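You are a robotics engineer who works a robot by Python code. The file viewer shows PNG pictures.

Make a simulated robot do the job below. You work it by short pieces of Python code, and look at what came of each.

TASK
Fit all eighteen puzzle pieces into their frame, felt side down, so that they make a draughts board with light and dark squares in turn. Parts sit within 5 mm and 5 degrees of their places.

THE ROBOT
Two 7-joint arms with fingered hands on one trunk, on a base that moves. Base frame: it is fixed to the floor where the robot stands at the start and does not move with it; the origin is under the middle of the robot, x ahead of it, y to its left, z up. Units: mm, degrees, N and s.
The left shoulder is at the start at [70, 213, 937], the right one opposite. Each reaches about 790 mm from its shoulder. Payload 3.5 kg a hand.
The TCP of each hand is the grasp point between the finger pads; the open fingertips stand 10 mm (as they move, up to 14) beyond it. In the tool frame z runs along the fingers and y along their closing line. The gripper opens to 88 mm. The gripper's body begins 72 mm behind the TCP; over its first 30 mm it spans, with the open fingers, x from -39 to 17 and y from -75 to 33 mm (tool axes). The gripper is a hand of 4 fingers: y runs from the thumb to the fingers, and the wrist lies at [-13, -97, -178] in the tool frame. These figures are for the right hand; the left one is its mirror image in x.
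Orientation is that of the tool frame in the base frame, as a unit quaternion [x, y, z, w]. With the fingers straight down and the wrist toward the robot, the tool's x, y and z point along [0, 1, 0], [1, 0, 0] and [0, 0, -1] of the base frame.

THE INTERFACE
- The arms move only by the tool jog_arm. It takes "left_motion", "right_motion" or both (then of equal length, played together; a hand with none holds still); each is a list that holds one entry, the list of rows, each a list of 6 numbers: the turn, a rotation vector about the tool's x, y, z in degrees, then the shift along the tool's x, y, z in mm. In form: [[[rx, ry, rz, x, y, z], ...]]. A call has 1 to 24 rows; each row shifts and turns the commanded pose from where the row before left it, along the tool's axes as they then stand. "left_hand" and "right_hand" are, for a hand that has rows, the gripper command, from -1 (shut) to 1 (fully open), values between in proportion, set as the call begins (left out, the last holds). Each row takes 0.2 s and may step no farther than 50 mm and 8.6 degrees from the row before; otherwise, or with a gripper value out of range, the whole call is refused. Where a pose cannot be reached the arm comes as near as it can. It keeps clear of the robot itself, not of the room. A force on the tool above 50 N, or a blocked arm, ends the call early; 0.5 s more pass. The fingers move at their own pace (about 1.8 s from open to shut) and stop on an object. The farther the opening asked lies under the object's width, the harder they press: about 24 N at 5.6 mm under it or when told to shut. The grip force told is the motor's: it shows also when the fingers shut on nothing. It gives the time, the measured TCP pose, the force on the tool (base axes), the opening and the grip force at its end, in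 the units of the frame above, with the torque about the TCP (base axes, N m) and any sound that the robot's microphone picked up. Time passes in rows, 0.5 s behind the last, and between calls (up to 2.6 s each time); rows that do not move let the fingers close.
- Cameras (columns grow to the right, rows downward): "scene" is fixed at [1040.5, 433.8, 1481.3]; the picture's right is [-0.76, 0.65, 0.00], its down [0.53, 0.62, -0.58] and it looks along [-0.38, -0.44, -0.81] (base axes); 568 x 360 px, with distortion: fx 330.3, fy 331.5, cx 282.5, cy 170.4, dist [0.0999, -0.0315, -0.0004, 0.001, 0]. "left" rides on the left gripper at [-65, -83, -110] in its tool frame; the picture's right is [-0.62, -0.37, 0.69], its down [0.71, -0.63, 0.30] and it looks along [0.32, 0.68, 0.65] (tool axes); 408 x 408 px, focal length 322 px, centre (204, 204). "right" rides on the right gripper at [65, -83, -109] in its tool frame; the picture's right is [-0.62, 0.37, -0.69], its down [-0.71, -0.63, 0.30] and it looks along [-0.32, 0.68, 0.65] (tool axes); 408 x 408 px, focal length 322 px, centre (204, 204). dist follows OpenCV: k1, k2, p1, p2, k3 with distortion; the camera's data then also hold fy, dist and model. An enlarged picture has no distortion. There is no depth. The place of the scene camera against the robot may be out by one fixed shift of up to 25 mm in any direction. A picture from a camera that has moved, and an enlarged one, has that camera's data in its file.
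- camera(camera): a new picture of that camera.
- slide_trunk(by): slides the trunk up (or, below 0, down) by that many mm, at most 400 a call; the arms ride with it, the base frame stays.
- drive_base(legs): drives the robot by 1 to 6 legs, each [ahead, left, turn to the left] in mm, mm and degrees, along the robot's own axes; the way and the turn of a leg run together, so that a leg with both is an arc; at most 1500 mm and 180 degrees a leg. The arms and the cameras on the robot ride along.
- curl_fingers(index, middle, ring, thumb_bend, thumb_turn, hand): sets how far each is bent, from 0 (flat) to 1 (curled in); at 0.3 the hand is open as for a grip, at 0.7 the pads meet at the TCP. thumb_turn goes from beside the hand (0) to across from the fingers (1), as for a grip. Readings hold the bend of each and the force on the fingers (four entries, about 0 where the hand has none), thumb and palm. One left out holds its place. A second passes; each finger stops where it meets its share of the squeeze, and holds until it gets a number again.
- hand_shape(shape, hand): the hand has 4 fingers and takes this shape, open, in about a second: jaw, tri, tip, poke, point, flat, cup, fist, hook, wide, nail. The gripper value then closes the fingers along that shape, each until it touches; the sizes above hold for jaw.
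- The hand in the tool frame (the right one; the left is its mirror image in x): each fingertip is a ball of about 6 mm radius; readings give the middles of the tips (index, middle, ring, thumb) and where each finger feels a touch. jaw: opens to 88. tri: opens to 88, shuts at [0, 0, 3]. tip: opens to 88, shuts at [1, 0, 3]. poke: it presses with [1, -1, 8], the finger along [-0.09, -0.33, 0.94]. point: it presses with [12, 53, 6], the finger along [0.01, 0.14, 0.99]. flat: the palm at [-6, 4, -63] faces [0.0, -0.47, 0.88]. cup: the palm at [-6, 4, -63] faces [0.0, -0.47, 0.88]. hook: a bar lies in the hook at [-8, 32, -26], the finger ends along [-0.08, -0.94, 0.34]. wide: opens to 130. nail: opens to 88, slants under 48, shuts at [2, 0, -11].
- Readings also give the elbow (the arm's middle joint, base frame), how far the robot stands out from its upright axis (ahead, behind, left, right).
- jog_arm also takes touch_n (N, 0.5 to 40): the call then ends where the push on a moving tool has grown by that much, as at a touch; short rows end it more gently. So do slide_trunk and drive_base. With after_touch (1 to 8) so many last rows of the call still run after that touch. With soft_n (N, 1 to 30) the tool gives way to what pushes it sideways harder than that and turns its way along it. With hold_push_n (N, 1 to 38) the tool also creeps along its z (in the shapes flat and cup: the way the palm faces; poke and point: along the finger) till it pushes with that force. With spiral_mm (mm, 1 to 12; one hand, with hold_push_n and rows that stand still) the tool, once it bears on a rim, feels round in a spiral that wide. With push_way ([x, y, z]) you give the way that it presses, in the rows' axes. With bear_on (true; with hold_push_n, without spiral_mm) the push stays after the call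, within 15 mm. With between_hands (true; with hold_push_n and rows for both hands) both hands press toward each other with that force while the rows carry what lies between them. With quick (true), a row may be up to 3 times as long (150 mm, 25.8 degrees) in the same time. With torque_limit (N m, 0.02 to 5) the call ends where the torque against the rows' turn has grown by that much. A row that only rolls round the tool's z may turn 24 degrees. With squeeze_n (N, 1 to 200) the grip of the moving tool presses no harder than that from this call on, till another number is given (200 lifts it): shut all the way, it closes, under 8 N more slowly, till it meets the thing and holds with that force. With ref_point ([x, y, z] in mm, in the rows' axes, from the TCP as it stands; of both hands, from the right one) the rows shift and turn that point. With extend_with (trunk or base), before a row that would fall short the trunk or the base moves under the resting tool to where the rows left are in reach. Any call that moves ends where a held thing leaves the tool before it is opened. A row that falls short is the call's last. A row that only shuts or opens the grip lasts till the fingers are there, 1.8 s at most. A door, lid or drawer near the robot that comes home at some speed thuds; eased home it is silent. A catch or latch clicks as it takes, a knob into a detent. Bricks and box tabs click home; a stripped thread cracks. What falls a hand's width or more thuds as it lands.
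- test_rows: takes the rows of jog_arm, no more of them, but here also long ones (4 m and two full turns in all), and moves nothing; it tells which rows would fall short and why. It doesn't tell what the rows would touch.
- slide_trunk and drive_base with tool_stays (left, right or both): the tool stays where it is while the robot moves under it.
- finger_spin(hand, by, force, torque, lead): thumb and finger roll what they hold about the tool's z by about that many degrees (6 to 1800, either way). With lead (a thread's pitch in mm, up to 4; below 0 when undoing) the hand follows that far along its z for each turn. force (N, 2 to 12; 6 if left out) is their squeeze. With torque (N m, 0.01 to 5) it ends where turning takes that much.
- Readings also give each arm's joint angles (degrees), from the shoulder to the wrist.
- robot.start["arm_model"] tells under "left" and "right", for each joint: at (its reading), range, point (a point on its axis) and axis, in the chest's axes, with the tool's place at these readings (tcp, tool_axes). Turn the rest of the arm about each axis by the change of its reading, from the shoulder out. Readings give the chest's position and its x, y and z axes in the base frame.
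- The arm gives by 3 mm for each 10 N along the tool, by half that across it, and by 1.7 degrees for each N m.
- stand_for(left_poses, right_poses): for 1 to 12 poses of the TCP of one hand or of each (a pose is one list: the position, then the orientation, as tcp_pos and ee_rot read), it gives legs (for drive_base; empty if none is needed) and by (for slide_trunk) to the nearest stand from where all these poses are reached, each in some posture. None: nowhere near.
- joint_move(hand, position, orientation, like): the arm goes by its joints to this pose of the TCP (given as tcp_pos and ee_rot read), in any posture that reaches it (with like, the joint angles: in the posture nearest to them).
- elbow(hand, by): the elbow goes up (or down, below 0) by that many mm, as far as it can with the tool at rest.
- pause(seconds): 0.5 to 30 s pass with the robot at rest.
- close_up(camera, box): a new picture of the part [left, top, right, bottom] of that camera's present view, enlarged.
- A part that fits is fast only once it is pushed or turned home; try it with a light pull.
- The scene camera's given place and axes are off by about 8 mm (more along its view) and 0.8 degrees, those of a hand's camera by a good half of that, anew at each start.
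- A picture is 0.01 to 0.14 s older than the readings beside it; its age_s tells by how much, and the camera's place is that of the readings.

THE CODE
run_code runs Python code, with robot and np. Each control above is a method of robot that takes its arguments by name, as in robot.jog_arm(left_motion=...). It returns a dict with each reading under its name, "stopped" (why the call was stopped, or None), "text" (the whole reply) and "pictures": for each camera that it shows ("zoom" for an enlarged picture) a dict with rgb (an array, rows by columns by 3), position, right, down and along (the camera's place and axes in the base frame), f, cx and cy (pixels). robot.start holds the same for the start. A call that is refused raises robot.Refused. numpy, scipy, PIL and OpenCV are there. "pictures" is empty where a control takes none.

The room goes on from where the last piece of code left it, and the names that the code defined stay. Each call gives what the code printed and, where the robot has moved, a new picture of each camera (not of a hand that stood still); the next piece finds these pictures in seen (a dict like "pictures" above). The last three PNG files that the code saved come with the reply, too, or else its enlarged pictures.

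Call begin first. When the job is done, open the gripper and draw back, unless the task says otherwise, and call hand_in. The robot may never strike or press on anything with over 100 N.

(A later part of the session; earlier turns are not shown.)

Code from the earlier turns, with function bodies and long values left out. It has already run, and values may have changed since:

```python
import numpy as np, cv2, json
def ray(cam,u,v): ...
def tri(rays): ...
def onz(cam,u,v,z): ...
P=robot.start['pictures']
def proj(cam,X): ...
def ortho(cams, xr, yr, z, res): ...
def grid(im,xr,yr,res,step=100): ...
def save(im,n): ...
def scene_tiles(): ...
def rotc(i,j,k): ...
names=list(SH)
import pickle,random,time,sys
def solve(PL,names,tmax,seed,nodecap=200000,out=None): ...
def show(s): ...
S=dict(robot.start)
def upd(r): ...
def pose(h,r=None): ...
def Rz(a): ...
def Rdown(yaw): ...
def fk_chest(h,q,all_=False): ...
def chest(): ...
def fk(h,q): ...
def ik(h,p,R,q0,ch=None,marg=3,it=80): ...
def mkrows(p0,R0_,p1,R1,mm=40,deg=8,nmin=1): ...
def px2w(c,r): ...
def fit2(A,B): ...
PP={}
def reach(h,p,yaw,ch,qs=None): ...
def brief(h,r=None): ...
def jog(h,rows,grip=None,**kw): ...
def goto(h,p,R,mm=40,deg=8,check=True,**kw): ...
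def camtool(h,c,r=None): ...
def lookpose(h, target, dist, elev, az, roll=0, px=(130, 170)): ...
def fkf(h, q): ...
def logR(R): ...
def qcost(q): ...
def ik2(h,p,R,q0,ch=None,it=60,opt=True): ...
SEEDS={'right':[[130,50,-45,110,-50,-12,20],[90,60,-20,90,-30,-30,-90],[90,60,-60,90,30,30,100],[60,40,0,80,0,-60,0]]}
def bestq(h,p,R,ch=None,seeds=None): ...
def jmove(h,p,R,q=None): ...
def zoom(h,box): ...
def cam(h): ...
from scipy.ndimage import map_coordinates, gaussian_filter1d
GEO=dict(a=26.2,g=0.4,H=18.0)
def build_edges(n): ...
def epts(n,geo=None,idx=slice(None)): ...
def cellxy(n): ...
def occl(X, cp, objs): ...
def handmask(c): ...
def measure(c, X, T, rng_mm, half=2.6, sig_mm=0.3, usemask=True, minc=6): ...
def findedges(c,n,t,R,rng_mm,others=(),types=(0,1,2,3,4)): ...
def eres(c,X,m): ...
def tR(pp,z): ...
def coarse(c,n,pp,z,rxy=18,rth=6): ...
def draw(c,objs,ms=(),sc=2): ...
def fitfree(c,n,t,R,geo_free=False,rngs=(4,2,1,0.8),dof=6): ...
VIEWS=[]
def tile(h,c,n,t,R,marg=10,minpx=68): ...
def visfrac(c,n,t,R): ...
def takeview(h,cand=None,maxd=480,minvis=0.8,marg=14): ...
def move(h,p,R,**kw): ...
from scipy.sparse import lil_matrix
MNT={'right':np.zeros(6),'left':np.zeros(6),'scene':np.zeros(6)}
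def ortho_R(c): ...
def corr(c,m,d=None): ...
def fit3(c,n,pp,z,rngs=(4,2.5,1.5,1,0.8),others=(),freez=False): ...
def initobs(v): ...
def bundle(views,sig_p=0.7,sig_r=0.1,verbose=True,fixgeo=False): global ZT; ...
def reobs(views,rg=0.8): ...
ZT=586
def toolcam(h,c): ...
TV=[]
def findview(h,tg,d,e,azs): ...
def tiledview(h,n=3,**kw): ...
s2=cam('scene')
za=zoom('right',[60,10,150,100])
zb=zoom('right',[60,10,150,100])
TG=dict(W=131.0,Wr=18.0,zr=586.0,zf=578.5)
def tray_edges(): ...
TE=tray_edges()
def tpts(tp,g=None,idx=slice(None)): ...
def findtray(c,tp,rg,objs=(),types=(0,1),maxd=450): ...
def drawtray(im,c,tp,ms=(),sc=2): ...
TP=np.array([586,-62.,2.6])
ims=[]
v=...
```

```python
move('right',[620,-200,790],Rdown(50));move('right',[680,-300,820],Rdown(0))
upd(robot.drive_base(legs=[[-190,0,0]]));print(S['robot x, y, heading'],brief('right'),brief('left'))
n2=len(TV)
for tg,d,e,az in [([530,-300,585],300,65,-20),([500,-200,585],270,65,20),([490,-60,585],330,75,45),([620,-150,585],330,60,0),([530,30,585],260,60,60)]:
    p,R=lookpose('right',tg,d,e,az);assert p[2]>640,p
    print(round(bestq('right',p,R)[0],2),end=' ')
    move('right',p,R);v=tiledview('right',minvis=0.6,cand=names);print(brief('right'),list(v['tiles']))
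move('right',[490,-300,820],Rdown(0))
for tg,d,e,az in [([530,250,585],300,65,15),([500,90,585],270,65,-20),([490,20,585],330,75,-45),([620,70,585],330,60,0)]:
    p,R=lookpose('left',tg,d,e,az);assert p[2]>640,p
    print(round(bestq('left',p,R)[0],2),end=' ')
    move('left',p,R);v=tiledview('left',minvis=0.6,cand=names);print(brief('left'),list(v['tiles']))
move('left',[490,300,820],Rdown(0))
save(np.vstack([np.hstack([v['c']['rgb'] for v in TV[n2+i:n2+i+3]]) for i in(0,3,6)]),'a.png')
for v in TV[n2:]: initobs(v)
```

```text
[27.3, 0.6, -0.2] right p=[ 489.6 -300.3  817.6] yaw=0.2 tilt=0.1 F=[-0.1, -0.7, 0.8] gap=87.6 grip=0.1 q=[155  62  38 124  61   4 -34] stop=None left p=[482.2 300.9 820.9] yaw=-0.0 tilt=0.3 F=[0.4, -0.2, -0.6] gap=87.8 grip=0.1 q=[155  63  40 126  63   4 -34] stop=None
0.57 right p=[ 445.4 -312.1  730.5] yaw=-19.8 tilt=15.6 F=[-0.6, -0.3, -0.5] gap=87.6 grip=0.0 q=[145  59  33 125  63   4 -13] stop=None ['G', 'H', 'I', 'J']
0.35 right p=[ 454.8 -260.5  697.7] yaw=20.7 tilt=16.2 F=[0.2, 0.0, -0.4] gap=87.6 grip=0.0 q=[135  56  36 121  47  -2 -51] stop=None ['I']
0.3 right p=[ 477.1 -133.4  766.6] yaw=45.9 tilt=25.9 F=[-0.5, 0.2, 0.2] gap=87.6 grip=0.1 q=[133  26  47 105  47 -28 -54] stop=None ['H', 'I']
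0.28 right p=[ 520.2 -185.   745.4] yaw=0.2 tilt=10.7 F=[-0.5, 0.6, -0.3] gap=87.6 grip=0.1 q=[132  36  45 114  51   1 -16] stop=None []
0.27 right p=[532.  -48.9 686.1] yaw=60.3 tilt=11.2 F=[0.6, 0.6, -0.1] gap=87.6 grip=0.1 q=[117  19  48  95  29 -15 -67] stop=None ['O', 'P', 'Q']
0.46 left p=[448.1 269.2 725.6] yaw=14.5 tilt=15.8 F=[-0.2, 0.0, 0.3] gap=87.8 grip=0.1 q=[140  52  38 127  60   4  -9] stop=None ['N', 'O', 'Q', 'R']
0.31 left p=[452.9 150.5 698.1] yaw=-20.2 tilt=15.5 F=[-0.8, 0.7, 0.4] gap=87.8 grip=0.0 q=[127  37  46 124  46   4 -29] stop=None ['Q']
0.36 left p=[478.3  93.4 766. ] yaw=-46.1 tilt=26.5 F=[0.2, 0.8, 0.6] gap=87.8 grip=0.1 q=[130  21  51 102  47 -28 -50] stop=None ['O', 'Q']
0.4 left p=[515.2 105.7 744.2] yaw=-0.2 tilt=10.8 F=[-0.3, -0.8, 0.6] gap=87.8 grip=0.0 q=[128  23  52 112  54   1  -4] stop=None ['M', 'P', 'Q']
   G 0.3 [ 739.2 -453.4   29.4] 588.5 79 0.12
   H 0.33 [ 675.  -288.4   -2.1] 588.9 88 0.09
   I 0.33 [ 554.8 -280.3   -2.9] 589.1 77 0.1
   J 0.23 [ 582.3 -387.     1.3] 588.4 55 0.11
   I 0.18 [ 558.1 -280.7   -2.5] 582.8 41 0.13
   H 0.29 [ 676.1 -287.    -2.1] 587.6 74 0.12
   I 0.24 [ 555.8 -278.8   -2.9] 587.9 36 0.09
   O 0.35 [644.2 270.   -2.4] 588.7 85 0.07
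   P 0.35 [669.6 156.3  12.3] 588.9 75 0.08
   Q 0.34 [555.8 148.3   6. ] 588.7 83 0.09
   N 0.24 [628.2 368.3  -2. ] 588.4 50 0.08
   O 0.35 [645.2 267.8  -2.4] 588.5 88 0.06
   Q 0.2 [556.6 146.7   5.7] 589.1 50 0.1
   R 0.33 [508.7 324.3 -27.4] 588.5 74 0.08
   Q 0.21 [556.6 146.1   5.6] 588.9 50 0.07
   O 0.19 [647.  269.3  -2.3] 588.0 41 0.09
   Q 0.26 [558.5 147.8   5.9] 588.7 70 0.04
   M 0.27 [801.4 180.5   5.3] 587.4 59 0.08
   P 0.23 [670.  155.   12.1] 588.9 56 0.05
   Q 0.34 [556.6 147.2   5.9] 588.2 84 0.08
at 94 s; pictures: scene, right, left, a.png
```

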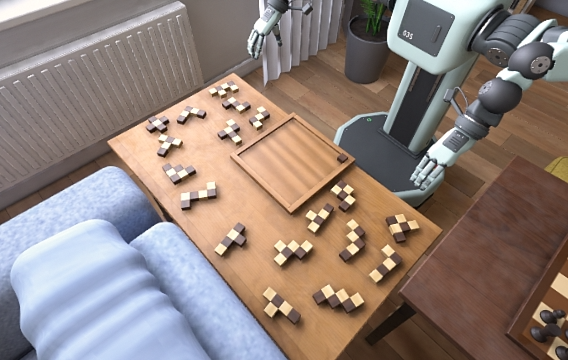

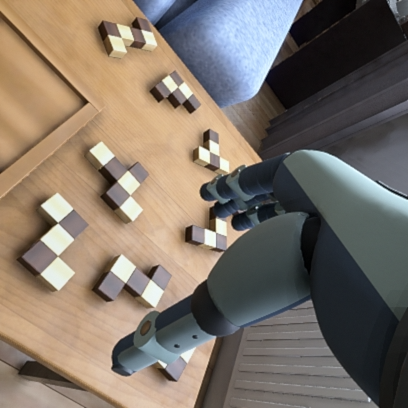

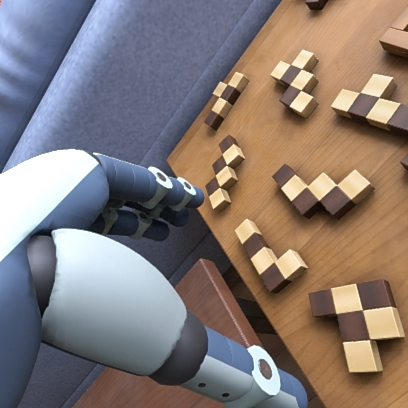

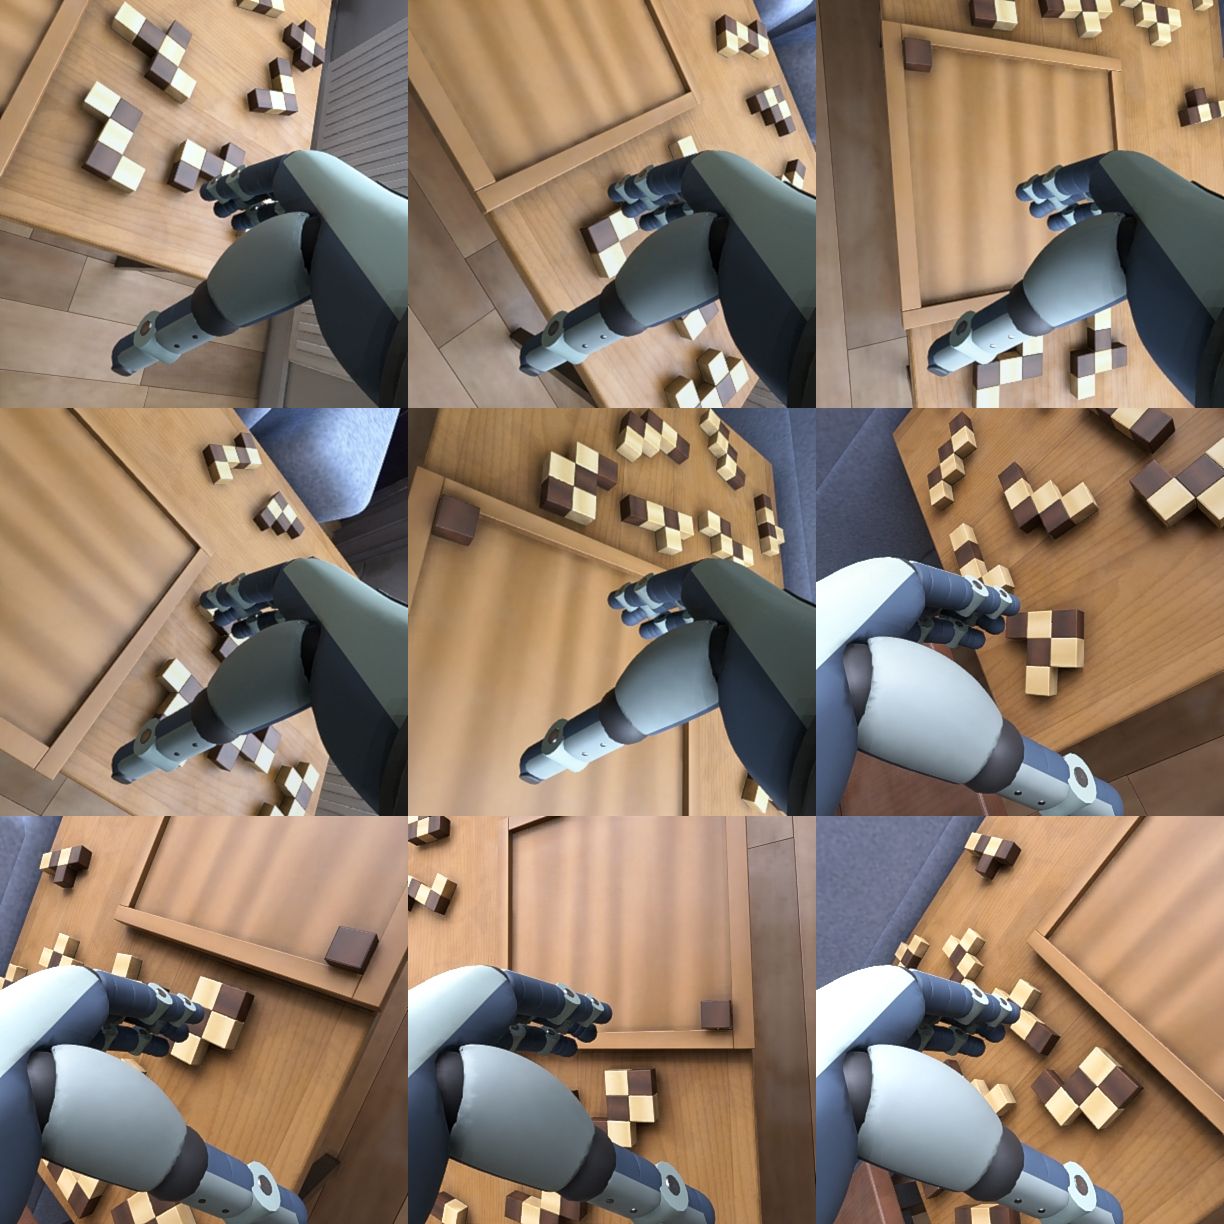

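```python
def rob(r,s=0.2,w=0.4):
    r=r/s;return np.sign(r)*np.sqrt(2*(np.sqrt(1+r*r)-1))*w
def sub(cb,z): return dict(cb,f=z['f'],cx=z['cx'],cy=z['cy'])
ZB=595.0
def bundle2(views,sig_p=0.6,sig_r=0.06,verbose=True):
    global ZT,TP,ZB
    ns=sorted({n for v in views for n in v['obs']}|{'#'});hs=['left','right']
    x0=np.r_[ZT,GEO['a'],GEO['g'],GEO['H'],TP,TG['W'],TG['Wr'],TG['zr'],TG['zf'],ZB,np.concatenate([MNT[h] for h in hs]),np.concatenate([PP[n] for n in ns]),np.concatenate([v.get('d',np.zeros(6)) for v in views])]
    oM=12;oP=oM+12;oV=oP+3*len(ns);blocks=[]
    def f(x,rec=False):
        g=dict(a=x[1],g=x[2],H=x[3]);tg=dict(W=x[7],Wr=x[8],zr=x[9],zf=x[10]);out=[]
        for i,v in enumerate(views):
            k=oM+6*hs.index(v['h']);d=x[oV+6*i:oV+6*i+6];cb=corr(v['c'],x[k:k+6],d);cm=[*range(k,k+6),*range(oV+6*i,oV+6*i+6)]
            for n,z,m in [(n,v['tiles'][n],m) for n,m in v['obs'].items()]+v.get('bobs',[]):
                j=oP+3*ns.index(n);t,R=tR(x[j:j+3],x[11] if n=='#' else x[0])
                r=rob(eres(sub(cb,z),epts(n,g,m['idx'])@R.T+t,m));out.append(r)
                if rec: blocks.append((len(r),[0,1,2,3,11,*range(j,j+3)]+cm))
            for z,m in v.get('tobs',[]):
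                r=rob(eres(sub(cb,z),tpts(x[4:7],tg,m['idx']),m),0.25,0.3);out.append(r)
                if rec: blocks.append((len(r),[*range(4,11)]+cm))
            out.append(np.r_[d[:3]/sig_p,d[3:]/sig_r])
            if rec: blocks.append((6,list(range(oV+6*i,oV+6*i+6))))
        out.append((x[:oV]-x0[:oV])*0.01)
        if rec:
            for q in range(oV): blocks.append((1,[q]))
        return np.concatenate(out)
    r0=f(x0,True);Sp=lil_matrix((len(r0),len(x0)),dtype=int);o=0
    for L,cols in blocks: Sp[o:o+L,cols]=1;o+=L
    from scipy.optimize._numdiff import approx_derivative,group_columns
    gp=group_columns(Sp);x=x0.copy()
    for it in range(8):
        J=approx_derivative(f,x,method='2-point',abs_step=1e-5,sparsity=(Sp,gp));r=f(x);A=(J.T@J).toarray();dx=-np.linalg.solve(A,J.T@r);st=1
        while (f(x+st*dx)**2).sum()>(r**2).sum() and st>0.05: st/=2
        x=x+st*dx
    sd=np.sqrt(np.diag(np.linalg.inv(A)))
    ZT=x[0];GEO.update(a=x[1],g=x[2],H=x[3]);TP=x[4:7];TG.update(W=x[7],Wr=x[8],zr=x[9],zf=x[10]);ZB=x[11]
    for k,h in enumerate(hs): MNT[h]=x[oM+6*k:oM+6*k+6]
    for j,n in enumerate(ns): PP[n]=x[oP+3*j:oP+3*j+3]
    for i,v in enumerate(views): v['d']=x[oV+6*i:oV+6*i+6]
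    if verbose:
        print('cost',round((r**2).sum()/2),len(r),'ZT a g H | TP | W Wr zr zf ZB',np.round(x[:12],2),np.round(sd[:12],2))
        for k,h in enumerate(hs): print(h,np.round(MNT[h],2),np.round(sd[oM+6*k:oM+6*k+6],2))
        D=np.array([v['d'] for v in views]);print('view noise',D.std(0),'block in tray',Rz(TP[2])[:2,:2].T@(PP['#'][:2]-TP[:2]),PP['#'][2]-TP[2])
def retray(views,rg,types=(0,1)):
    for v in views:
        v['tobs']=[];v['bobs']=[]
        for z in v['grid']:
            handmask(z);c=corr(z,MNT[v['h']],v.get('d'))
            m=findtray(c,TP,rg,[('#',*tR(PP['#'],ZB))]+[(k,*tR(PP[k],ZT)) for k in 'QPHI'],types)
            if m: v['tobs'].append((z,m))
            t,R=tR(PP['#'],ZB);uv,d=proj(c,t)
            if d>0 and uv.min()>-100 and uv.max()<508 and np.linalg.norm(t-c['position'])<400:
                m=findedges(c,'#',t,R,rg,types=(0,1,3))
                if m and len(m['idx']): v['bobs'].append(('#',z,m))
TV[n2+1]['obs'].pop('I',None)
TP=np.array([587.5,-60,2.6]);TG.update(W=130.5,zr=585)
PP['#']=np.r_[TP[:2]+Rz(TP[2])[:2,:2]@[-117,117],TP[2]]
bundle2(VIEWS,verbose=False);reobs(VIEWS)
for rg in(3,2,1.2,0.8):
    retray(TV[4:],rg);bundle2(VIEWS)
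```

```text
cost 507 6671 ZT a g H | TP | W Wr zr zf ZB [588.3   25.99   0.55  16.47 587.08 -60.43   2.71 130.45  17.55 586.85 578.5  598.38] [  0.67   0.02   0.01   0.05   0.22   0.21   0.05   0.11   0.09   0.75 100.     0.77]
left [-1.35 -2.44 10.47  0.11 -0.47 -0.27] [0.45 0.32 0.57 0.04 0.04 0.04]
right [  6.54  -0.33 -12.21  -0.38  -0.04   0.23] [0.45 0.3  0.58 0.04 0.04 0.04]
view noise [0.54624806 0.51685389 0.41893481 0.0325499  0.03386856 0.02845987] block in tray [-117.21277984  116.63310774] 0.34803980321081696
cost 450 6687 ZT a g H | TP | W Wr zr zf ZB [588.26  26.     0.55  16.47 586.85 -60.62   2.72 130.48  17.4  588.35 578.5  599.48] [  0.67   0.02   0.01   0.05   0.22   0.21   0.05   0.11   0.09   0.73 100.     0.78]
left [-1.23 -2.47 10.44  0.1  -0.48 -0.26] [0.45 0.32 0.57 0.04 0.04 0.04]
right [  6.63  -0.46 -12.24  -0.4   -0.04   0.24] [0.44 0.3  0.58 0.04 0.04 0.04]
view noise [0.5482301  0.49202883 0.45984743 0.03126089 0.03712448 0.02859185] block in tray [-117.24928974  116.55127158] -0.38975530907937417
cost 380 6673 ZT a g H | TP | W Wr zr zf ZB [588.28  26.     0.56  16.47 586.74 -60.7    2.72 130.52  17.32 589.   578.5  599.86] [  0.67   0.02   0.01   0.05   0.21   0.2    0.05   0.1    0.08   0.71 100.     0.75]
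left [-1.33 -2.51 10.44  0.09 -0.46 -0.24] [0.45 0.32 0.57 0.04 0.04 0.04]
right [  6.71  -0.51 -12.22  -0.4   -0.05   0.24] [0.44 0.3  0.57 0.04 0.04 0.04]
view noise [0.54719611 0.48569458 0.4361428  0.02901972 0.03683637 0.02752661] block in tray [-117.2084087  116.5841563] -0.1174722489913429
cost 358 6644 ZT a g H | TP | W Wr zr zf ZB [588.29  26.     0.56  16.48 586.82 -60.7    2.72 130.52  17.33 588.89 578.5  599.99] [  0.67   0.02   0.01   0.05   0.21   0.2    0.05   0.1    0.08   0.71 100.     0.74]
left [-1.37 -2.51 10.45  0.09 -0.46 -0.24] [0.45 0.32 0.57 0.04 0.04 0.04]
right [  6.77  -0.52 -12.21  -0.4   -0.06   0.24] [0.44 0.3  0.57 0.04 0.04 0.04]
view noise [0.55387298 0.48192518 0.41536728 0.02857664 0.03670317 0.02713091] block in tray [-117.21128043  116.49560278] 0.25055869126370567
at 94 s; pictures: none, as the robot has not moved
```

```python
TG['zf']=ZB-GEO['H']
ims=[]
for v in TV[4:]:
    for n,z,m in v['bobs']:
        if len(m['idx'])>9:
            c=corr(z,MNT[v['h']],v['d']);tm=[mm for zz,mm in v['tobs'] if zz is z]
            ims.append(drawtray(draw(c,[('#',*tR(PP['#'],ZB))],[m]),c,TP,tm))
print(len(ims))
save(np.vstack([np.hstack(ims[:2]),np.hstack(ims[2:4])]),'a.png')
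```

```text
4
at 94 s; pictures: a.png
```

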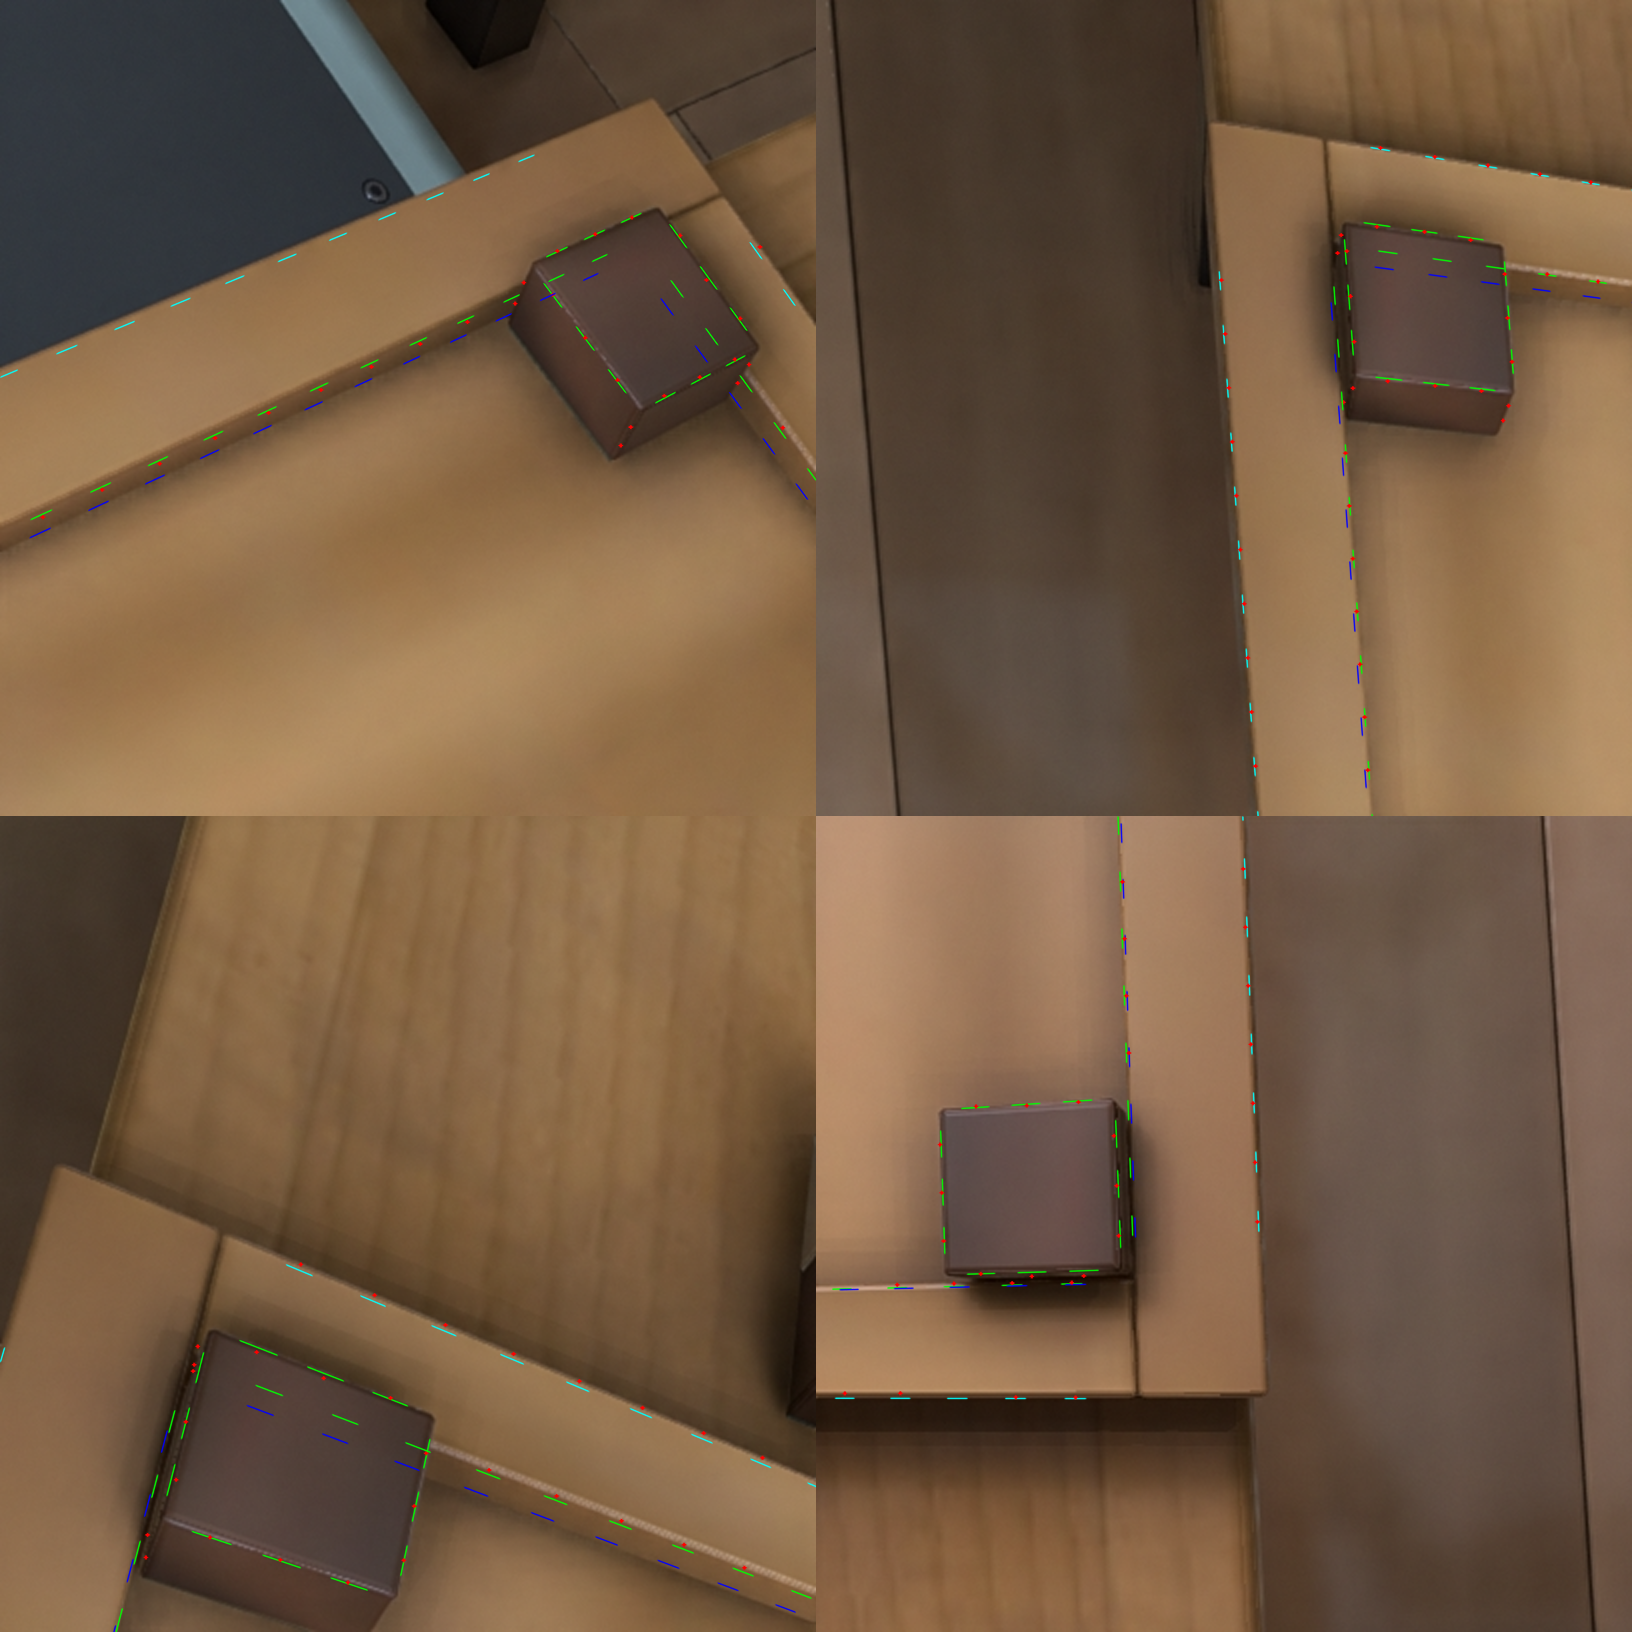

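```python
Z6=[[0.]*6]
move('right',[560,-150,720],Rdown(0))
upd(robot.hand_shape(shape='tri',hand='right'));print(S['right_fingertips'],S['right_finger_gap'])
ims=[];ims2=[]
for g in(0.2,-0.1,-0.25,-0.43):
    jog('right',Z6*3,grip=g);print(g,S['right_finger_gap'],S['right_fingertips'],S['right_bend'])
    ims.append(zoom('right',[120,170,300,350])['rgb'])
    uv,_=proj(P['scene'],pose('right')[0]+[-8,-8,30]);ims2.append(zoom('scene',[uv[0]-35,uv[1]-30,uv[0]+35,uv[1]+22])['rgb'])
save(np.hstack(ims),'a.png');save(np.vstack([np.hstack(ims2[:2]),np.hstack(ims2[2:])]),'b.png')
```

```text
[[7.1, 48.4, 1.7], [-7.4, 49.5, 2.8], [-20.7, -6.1, -42.3], [-0.6, -49.8, 0.5]] 86.4
0.2 52.9 [[6.9, 33.0, 3.3], [-6.5, 31.5, 3.0], [-21.8, -6.0, -46.4], [0.1, -33.0, 3.1]] [0.46, 0.46, 0.95, 0.46, 0.99]
-0.1 40.4 [[7.1, 25.2, 3.0], [-7.5, 25.3, 2.3], [-21.5, -6.2, -47.6], [0.1, -27.0, 2.2]] [0.52, 0.52, 0.95, 0.51, 1.0]
-0.25 30.4 [[6.5, 22.3, 3.7], [-8.0, 22.6, 2.5], [-21.5, -6.2, -47.6], [-0.4, -23.7, 2.9]] [0.55, 0.55, 0.95, 0.56, 1.0]
-0.43 24.8 [[7.0, 17.9, 4.2], [-8.0, 18.8, 2.8], [-21.5, -5.9, -45.7], [0.0, -18.9, 2.6]] [0.58, 0.59, 0.95, 0.58, 1.0]
at 103 s; pictures: scene, right, a.png, b.png
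```

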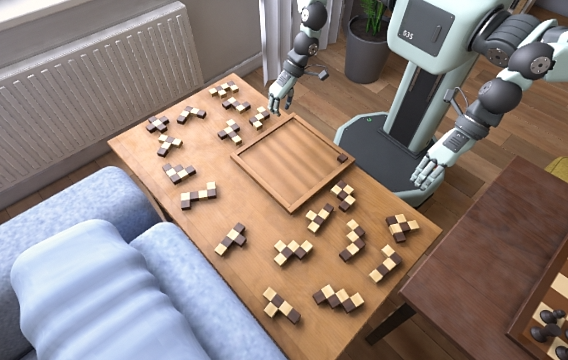

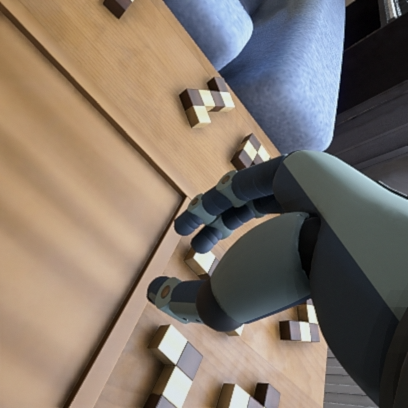

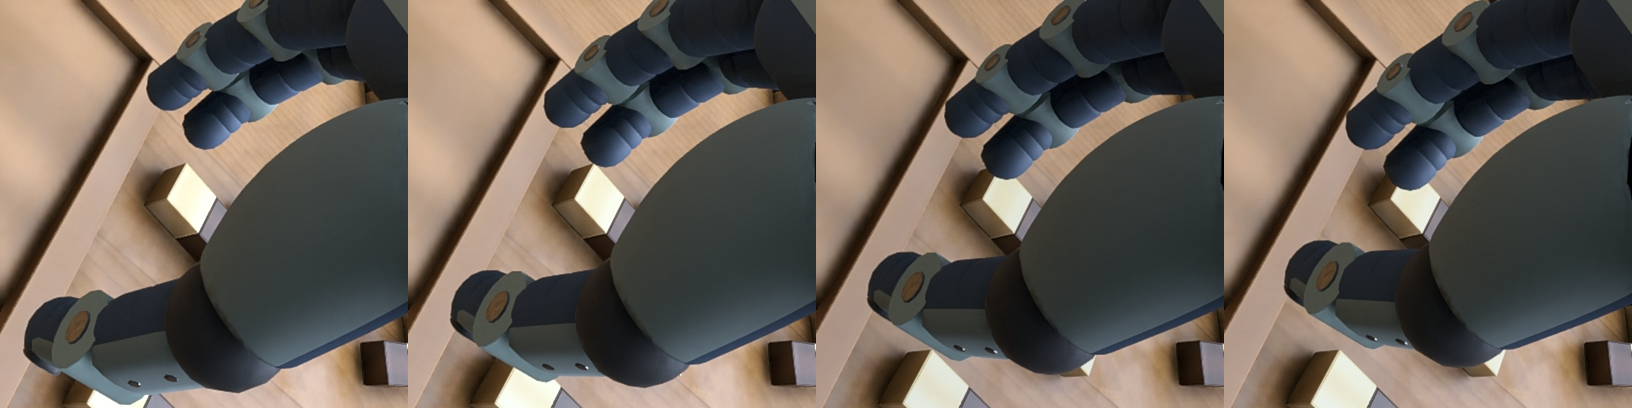

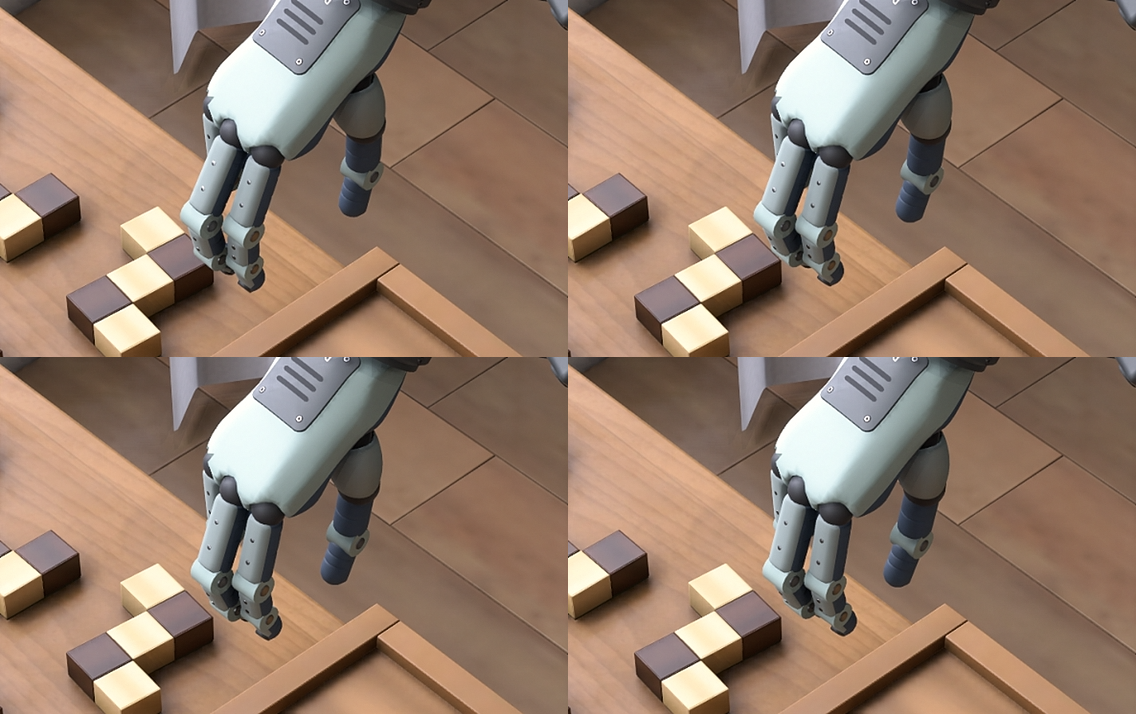

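```python
def rimstrip(c,side,tp,z,s0,s1,o0=126,o1=152,res=0.05):
    d=np.array([(1,0),(0,1),(-1,0),(0,-1)][side],float);t=np.array([-d[1],d[0]]);R=Rz(tp[2])[:2,:2]
    o=np.arange(o0,o1,res);s=np.linspace(s0,s1,24);xy=(o[None,:,None]*d+s[:,None,None]*t)@R.T+tp[:2]
    uv,dep=proj(c,np.concatenate([xy,np.full(xy.shape[:2]+(1,),z)],-1))
    if uv.min()<1 or uv.max()>406 or dep.min()<0: return None
    im=cv2.remap(c['rgb'].astype(np.float32),uv[...,0].astype(np.float32),uv[...,1].astype(np.float32),cv2.INTER_CUBIC)
    if handmask(c)[uv[...,1].astype(int),uv[...,0].astype(int)].mean()>0.0: return None
    mid=xy.mean((0,1));v=np.array(c['position'])-np.r_[mid,z]
    return im.mean(0),(v[:2]@(R@d))/v[2],dep.mean()
rows=[]
for side in range(4):
    rr=[]
    for iv,v in enumerate(TV[4:]):
        best=None
        for z in v['grid']:
            c=corr(z,MNT[v['h']],v['d'])
            for s0 in range(-100,90,10):
                r=rimstrip(c,side,TP,589.8,s0,s0+20)
                if r and r[2]<340 and (best is None or r[2]<best[2]): best=r
        if best: rr.append((best[1],best[2],best[0],iv))
    for tn,dep,pr,iv in sorted(rr,key=lambda x:x[0]):
        im=np.repeat(np.clip((pr-pr.mean(0))*2+pr.mean(0),0,255).astype(np.uint8)[None],26,0);im=cv2.resize(im,None,fx=2.5,fy=1)
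        im=np.hstack([np.zeros((26,230,3),np.uint8),im]);cv2.putText(im,f's{side} v{iv} tan {tn:.2f} d{dep:.0f}',(2,18),0,0.5,(255,255,255),1);im[-1]=0;rows.append(im)
    rows.append(np.zeros((10,)+rows[-1].shape[1:],np.uint8))
im=np.vstack(rows)
for o in range(127,152):
    x=int(230+(o-126)*50)
    for y in range(0,im.shape[0],26): cv2.line(im,(x,y),(x,y+3),(0,255,0),1)
im=np.vstack([np.zeros((20,im.shape[1],3),np.uint8),im])
for o in range(127,152): cv2.putText(im,str(o),(int(230+(o-126)*50)-14,14),0,0.45,(0,255,0),1)
save(im,'a.png')
```

```text
at 103 s; pictures: a.png
```

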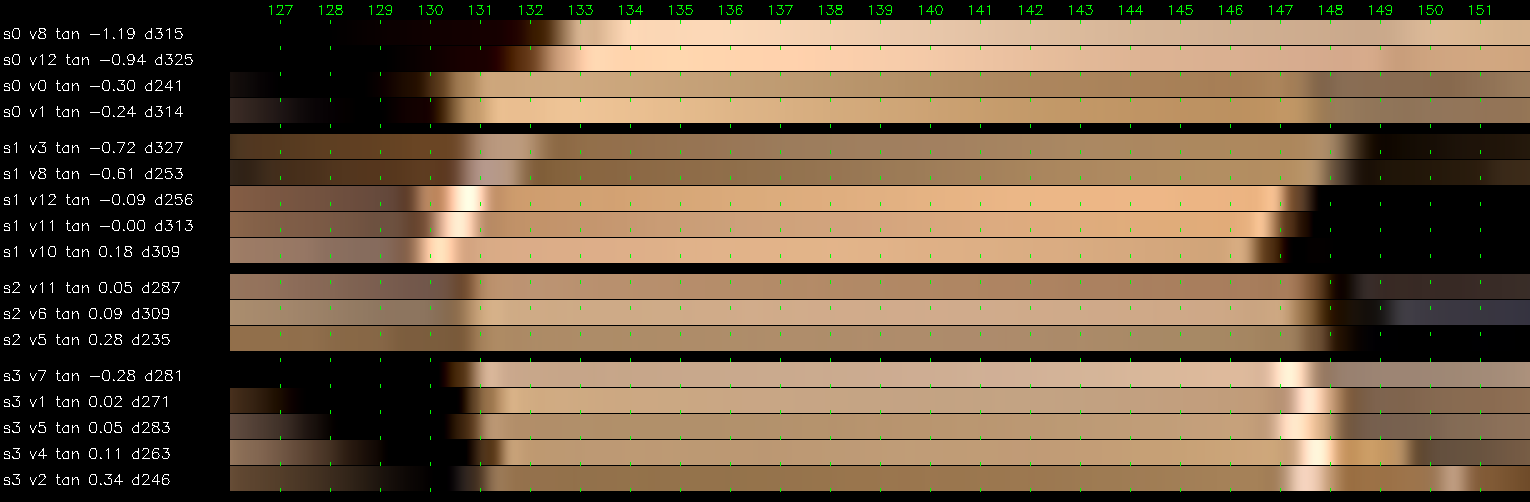

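```python
def measure_top(c,X,T,Din,rng_mm,half=4,sig_mm=0.22,minc=3.5):
    # first clear edge met when coming from the flat top (direction Din)
    uv,dep=proj(c,X);tv=proj(c,X+T*half)[0]-uv;L=np.linalg.norm(tv,axis=1)+1e-9;nv=np.c_[-tv[:,1],tv[:,0]]/L[:,None]
    nv*=np.sign(((proj(c,X+Din)[0]-uv)*nv).sum(1))[:,None]
    s=c['f']/np.median(dep);sig=max(0.8,sig_mm*s);K=int(np.ceil(rng_mm*s+3*sig));offs=np.arange(-K,K+0.01,0.5)
    al=np.linspace(-1,1,15);pts=uv[:,None,None,:]+offs[None,:,None,None]*nv[:,None,None,:]+al[None,None,:,None]*tv[:,None,None,:]
    ok=(pts.min((1,2,3))>1)&(pts.max((1,2,3))<406)&(dep>20)&(L>1.5)
    mx=pts[...,0].reshape(len(X),-1).astype(np.float32);my=pts[...,1].reshape(len(X),-1).astype(np.float32)
    pr=cv2.remap(c['rgb'].astype(np.float32),mx,my,cv2.INTER_LINEAR).reshape(len(X),len(offs),15,3).mean(2)
    ok&=cv2.remap(handmask(c).astype(np.uint8),mx,my,cv2.INTER_NEAREST).max(1)==0
    gr=np.linalg.norm(gaussian_filter1d(pr,sig*2,axis=1,order=1),axis=2)*2*sig*2.5
    pk=np.zeros_like(gr,bool);pk[:,1:-1]=(gr[:,1:-1]>=gr[:,:-2])&(gr[:,1:-1]>gr[:,2:]);pk&=np.abs(offs)<=rng_mm*s
    gm=(gr*pk).max(1);pk&=gr>np.maximum(0.4*gm,minc*2)[:,None];ok&=pk.any(1)
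    k=np.clip(len(offs)-1-pk[:,::-1].argmax(1),1,len(offs)-2);r=np.arange(len(X));g0,g1,g2=gr[r,k-1],gr[r,k],gr[r,k+1]
    off=offs[k]+0.25*np.clip((g0-g2)/(g0-2*g1+g2-1e-9),-1,1)
    return uv+off[:,None]*nv,nv,g1,ok
def findtray(c,tp,rg,objs=(),types=(0,1),maxd=400):
    X=tpts(tp);T=TE['T']@Rz(tp[2]).T;cp=np.array(c['position']);Dw=np.c_[TE['D']@Rz(tp[2])[:2,:2].T,np.zeros(len(X))]
    v=np.isin(TE['ty'],types)&(np.linalg.norm(X-cp,axis=1)<maxd)
    uv,d=proj(c,X);v&=(d>20)&(uv.min(1)>0)&(uv.max(1)<408);idx=np.where(v)[0]
    if objs and len(idx):
        b=np.zeros(len(idx),bool)
        for s in(-4,4):
            for w in(-2,2): b|=occl(X[idx]+s*T[idx]+Dw[idx]*w,cp,objs)
        idx=idx[~b]
    if len(idx)==0: return None
    uv,nv,g,ok=measure_top(c,X[idx],T[idx],Dw[idx]*np.where(TE['ty'][idx]==0,1,-1)[:,None],rg)
    return dict(idx=idx[ok],uv=uv[ok],nv=nv[ok],g=g[ok]) if ok.any() else None
TG.update(W=131.0,Wr=16.4,zr=591.6);ZB=600.3
for v in TV[4:]: v['tobs']=[];v['bobs']=[]
tp_=TP.copy();bundle2(VIEWS,verbose=False)
for rg in(2.2,1.8,1.5,1.3):
    retray(TV[4:],rg);bundle2(VIEWS,verbose=rg<1.6)
for side,d in enumerate([(1,0),(0,1),(-1,0),(0,-1)]):
    for ty in(0,1):
        out=[]
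        for v in TV[4:]:
            rr=[]
            for z,m in v['tobs']:
                k=(TE['D'][m['idx']]==d).all(1)&(TE['ty'][m['idx']]==ty)
                rr+=list(eres(corr(z,MNT[v['h']],v['d']),tpts(TP,idx=m['idx']),m)[k])
            if len(rr)>3: out.append(round(float(np.median(rr)),2))
        print(side,ty,out)
```

```text
cost 347 6608 ZT a g H | TP | W Wr zr zf ZB [588.42  25.99   0.56  16.47 586.52 -60.74   2.77 130.86  16.42 591.66 583.51 600.2 ] [  0.67   0.02   0.01   0.05   0.22   0.2    0.05   0.11   0.08   0.71 100.     0.74]
left [-1.41 -2.62 10.35  0.09 -0.46 -0.22] [0.45 0.32 0.57 0.04 0.04 0.04]
right [  6.92  -0.6  -12.22  -0.42  -0.08   0.24] [0.44 0.3  0.57 0.04 0.04 0.04]
view noise [0.5001911  0.47933692 0.30387421 0.02490413 0.02729632 0.02833996] block in tray [-116.88611053  116.87106761] 0.18900861328608443
cost 346 6611 ZT a g H | TP | W Wr zr zf ZB [588.42  25.99   0.56  16.47 586.53 -60.74   2.77 130.86  16.41 591.66 583.51 600.2 ] [  0.67   0.02   0.01   0.05   0.22   0.2    0.05   0.11   0.08   0.71 100.     0.74]
left [-1.41 -2.62 10.35  0.09 -0.46 -0.22] [0.45 0.32 0.57 0.04 0.04 0.04]
right [  6.92  -0.61 -12.22  -0.42  -0.08   0.24] [0.44 0.3  0.57 0.04 0.04 0.04]
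view noise [0.50000398 0.47950549 0.30390684 0.02494213 0.02730729 0.02831523] block in tray [-116.89472379  116.87070221] 0.18978106405762452
0 0 [0.62, 0.36, -0.03, 0.18, 0.16]
0 1 [0.01, 0.34, 0.05, 0.33]
1 0 [-0.24, -0.29, -0.26, -0.24, -0.13, -0.18]
1 1 [-0.02, 0.03, -0.06, -0.26, -0.33, -0.11]
2 0 [0.14, 0.46, 0.1, 0.23, 0.0, 0.56, 0.1]
2 1 [0.36, 0.24, 0.09]
3 0 [-0.04, 0.05, -0.23, -0.56, -0.19, -0.27, 0.08]
3 1 [-0.48, -0.08, -0.12, -0.02, -0.17, 0.21]
at 103 s; pictures: none, as the robot has not moved
```

```python
TG['zf']=ZB-GEO['H']
t0=time.time()
DX=np.arange(250,651,50);DY=np.arange(-500,151,50);YW=np.arange(-180,226,15)
RM={}
for zc in(880,):
    for dx in DX:
        for dy in DY:
            q0=None;row=np.full(len(YW),9.);k0=list(YW).index(30)
            cst,q0=bestq('right',[dx,dy,625],Rdown(30),(0,0,zc),seeds=SEEDS['right'][:2])
            if q0 is not None:
                for rng_ in(range(k0,len(YW)),range(k0,-1,-1)):
                    q=q0
                    for k in rng_:
                        q2,ok=ik2('right',[dx,dy,625],Rdown(YW[k]),q,(0,0,zc),it=24)
                        if not ok or np.abs(q2-q).max()>60: break
                        q=q2;row[k]=qcost(q)
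            RM[zc,dx,dy]=row
    print(time.time()-t0)
    for dx in DX[::-1]:
        s=''
        for dy in DY[::-1]:
            k=np.where(RM[zc,dx,dy]<0.8)[0];s+=f'{YW[k[0]]:5d}:{YW[k[-1]]:<4d}' if len(k) else '     -    '
        print(dx,s)
    print('   ',''.join(f'{d:7d}   ' for d in DY[::-1]))
```

```text
9.050070762634277
650      -         -         -         -       15:60      0:75    -15:75    -30:75    -45:75    -45:60    -60:45    -60:45    -60:30       -    
600      -         -         -       15:75      0:90    -15:90    -30:105   -30:105   -45:105   -60:90    -75:75    -75:60    -90:45   -105:30  
550      -         -       30:75     15:90      0:105   -15:120   -30:135   -30:135   -45:135   -60:135   -75:120   -90:90   -105:75   -135:60  
500      -       60:75     30:105    15:120     0:120     0:135   -15:135   -30:150   -45:150   -75:165   -90:165  -105:150  -120:120  -165:75  
450      -       60:90     30:120    30:120    15:135     0:135   -15:150   -30:150   -45:150   -75:150  -105:165  -180:165  -180:180  -180:135 
400      -       60:105    45:120    30:135    30:150    30:150    30:150    30:150  -180:150  -180:150  -180:150  -180:150  -180:165  -180:165 
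350      -       75:120    60:135    60:150    60:150      -         -         -         -       45:135    30:135  -180:150  -180:150  -180:150 
300      -       90:120    75:135      -         -         -         -         -         -         -       45:135    15:135  -180:135  -180:150 
250      -         -         -         -         -         -         -         -         -         -         -       30:120    15:135  -180:135 
        150       100        50         0       -50      -100      -150      -200      -250      -300      -350      -400      -450      -500
at 103 s; pictures: none, as the robot has not moved
```

```python
sc=P['scene']
for nm,u,v,z in [('curtain l',265,84,20),('curtain m',305,58,20),('curtain r',340,42,20),('skirting',240,78,0),('skirting2',120,152,0),('pot foot',365,83,0),('table leg',368,342,0),('tbl NL',442,231,572),('tbl NR',234,73,572),('tbl FR',108,142,572),('side tbl',518,155,610),('sofa arm',112,167,600)]:
    print(nm,np.round(onz(sc,u,v,z)))
v=VIEWS[3];print('radiator top?',np.round(onz(v['c'],303,30,572)))
print('right leg foot',np.round(onz(P['right'],27,343,0)))
# radiator: triangulate its upper near corner from two right-hand views
ims=[cv2.resize(x['rgb'],None,fx=2,fy=2) for x in (P['right'],VIEWS[6]['c'])];save(np.hstack(ims),'a.png')
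jog('right',Z6,grip=0.2)
move('right',[480,-300,820],Rdown(-50));c2=cam('right');save(cv2.resize(c2['rgb'],None,fx=2,fy=2),'b.png');print(brief('right'),S['stands out'])
```

```text
curtain l [   2. -972.   20.]
curtain m [ -383. -1001.    20.]
curtain r [-701. -970.   20.]
skirting [   80. -1147.     0.]
skirting2 [  972. -1059.     0.]
pot foot [-525. -562.    0.]
table leg [635. 476.   0.]
tbl NL [405. 406. 572.]
tbl NR [ 452. -578.  572.]
tbl FR [1010. -551.  572.]
side tbl [ 22. 402. 610.]
sofa arm [1045. -412.  600.]
radiator top? [1013. -509.  572.]
right leg foot [ 513. -500.    0.]
right p=[ 480.6 -300.3  819.1] yaw=-50.1 tilt=0.3 F=[0.2, 0.5, 0.1] gap=51.6 grip=0.0 q=[153  29  32 124  70  -3  33] stop=None [528.0, 265.0, 543.0, 416.0]
at 106 s; pictures: scene, right, a.png, b.png
```

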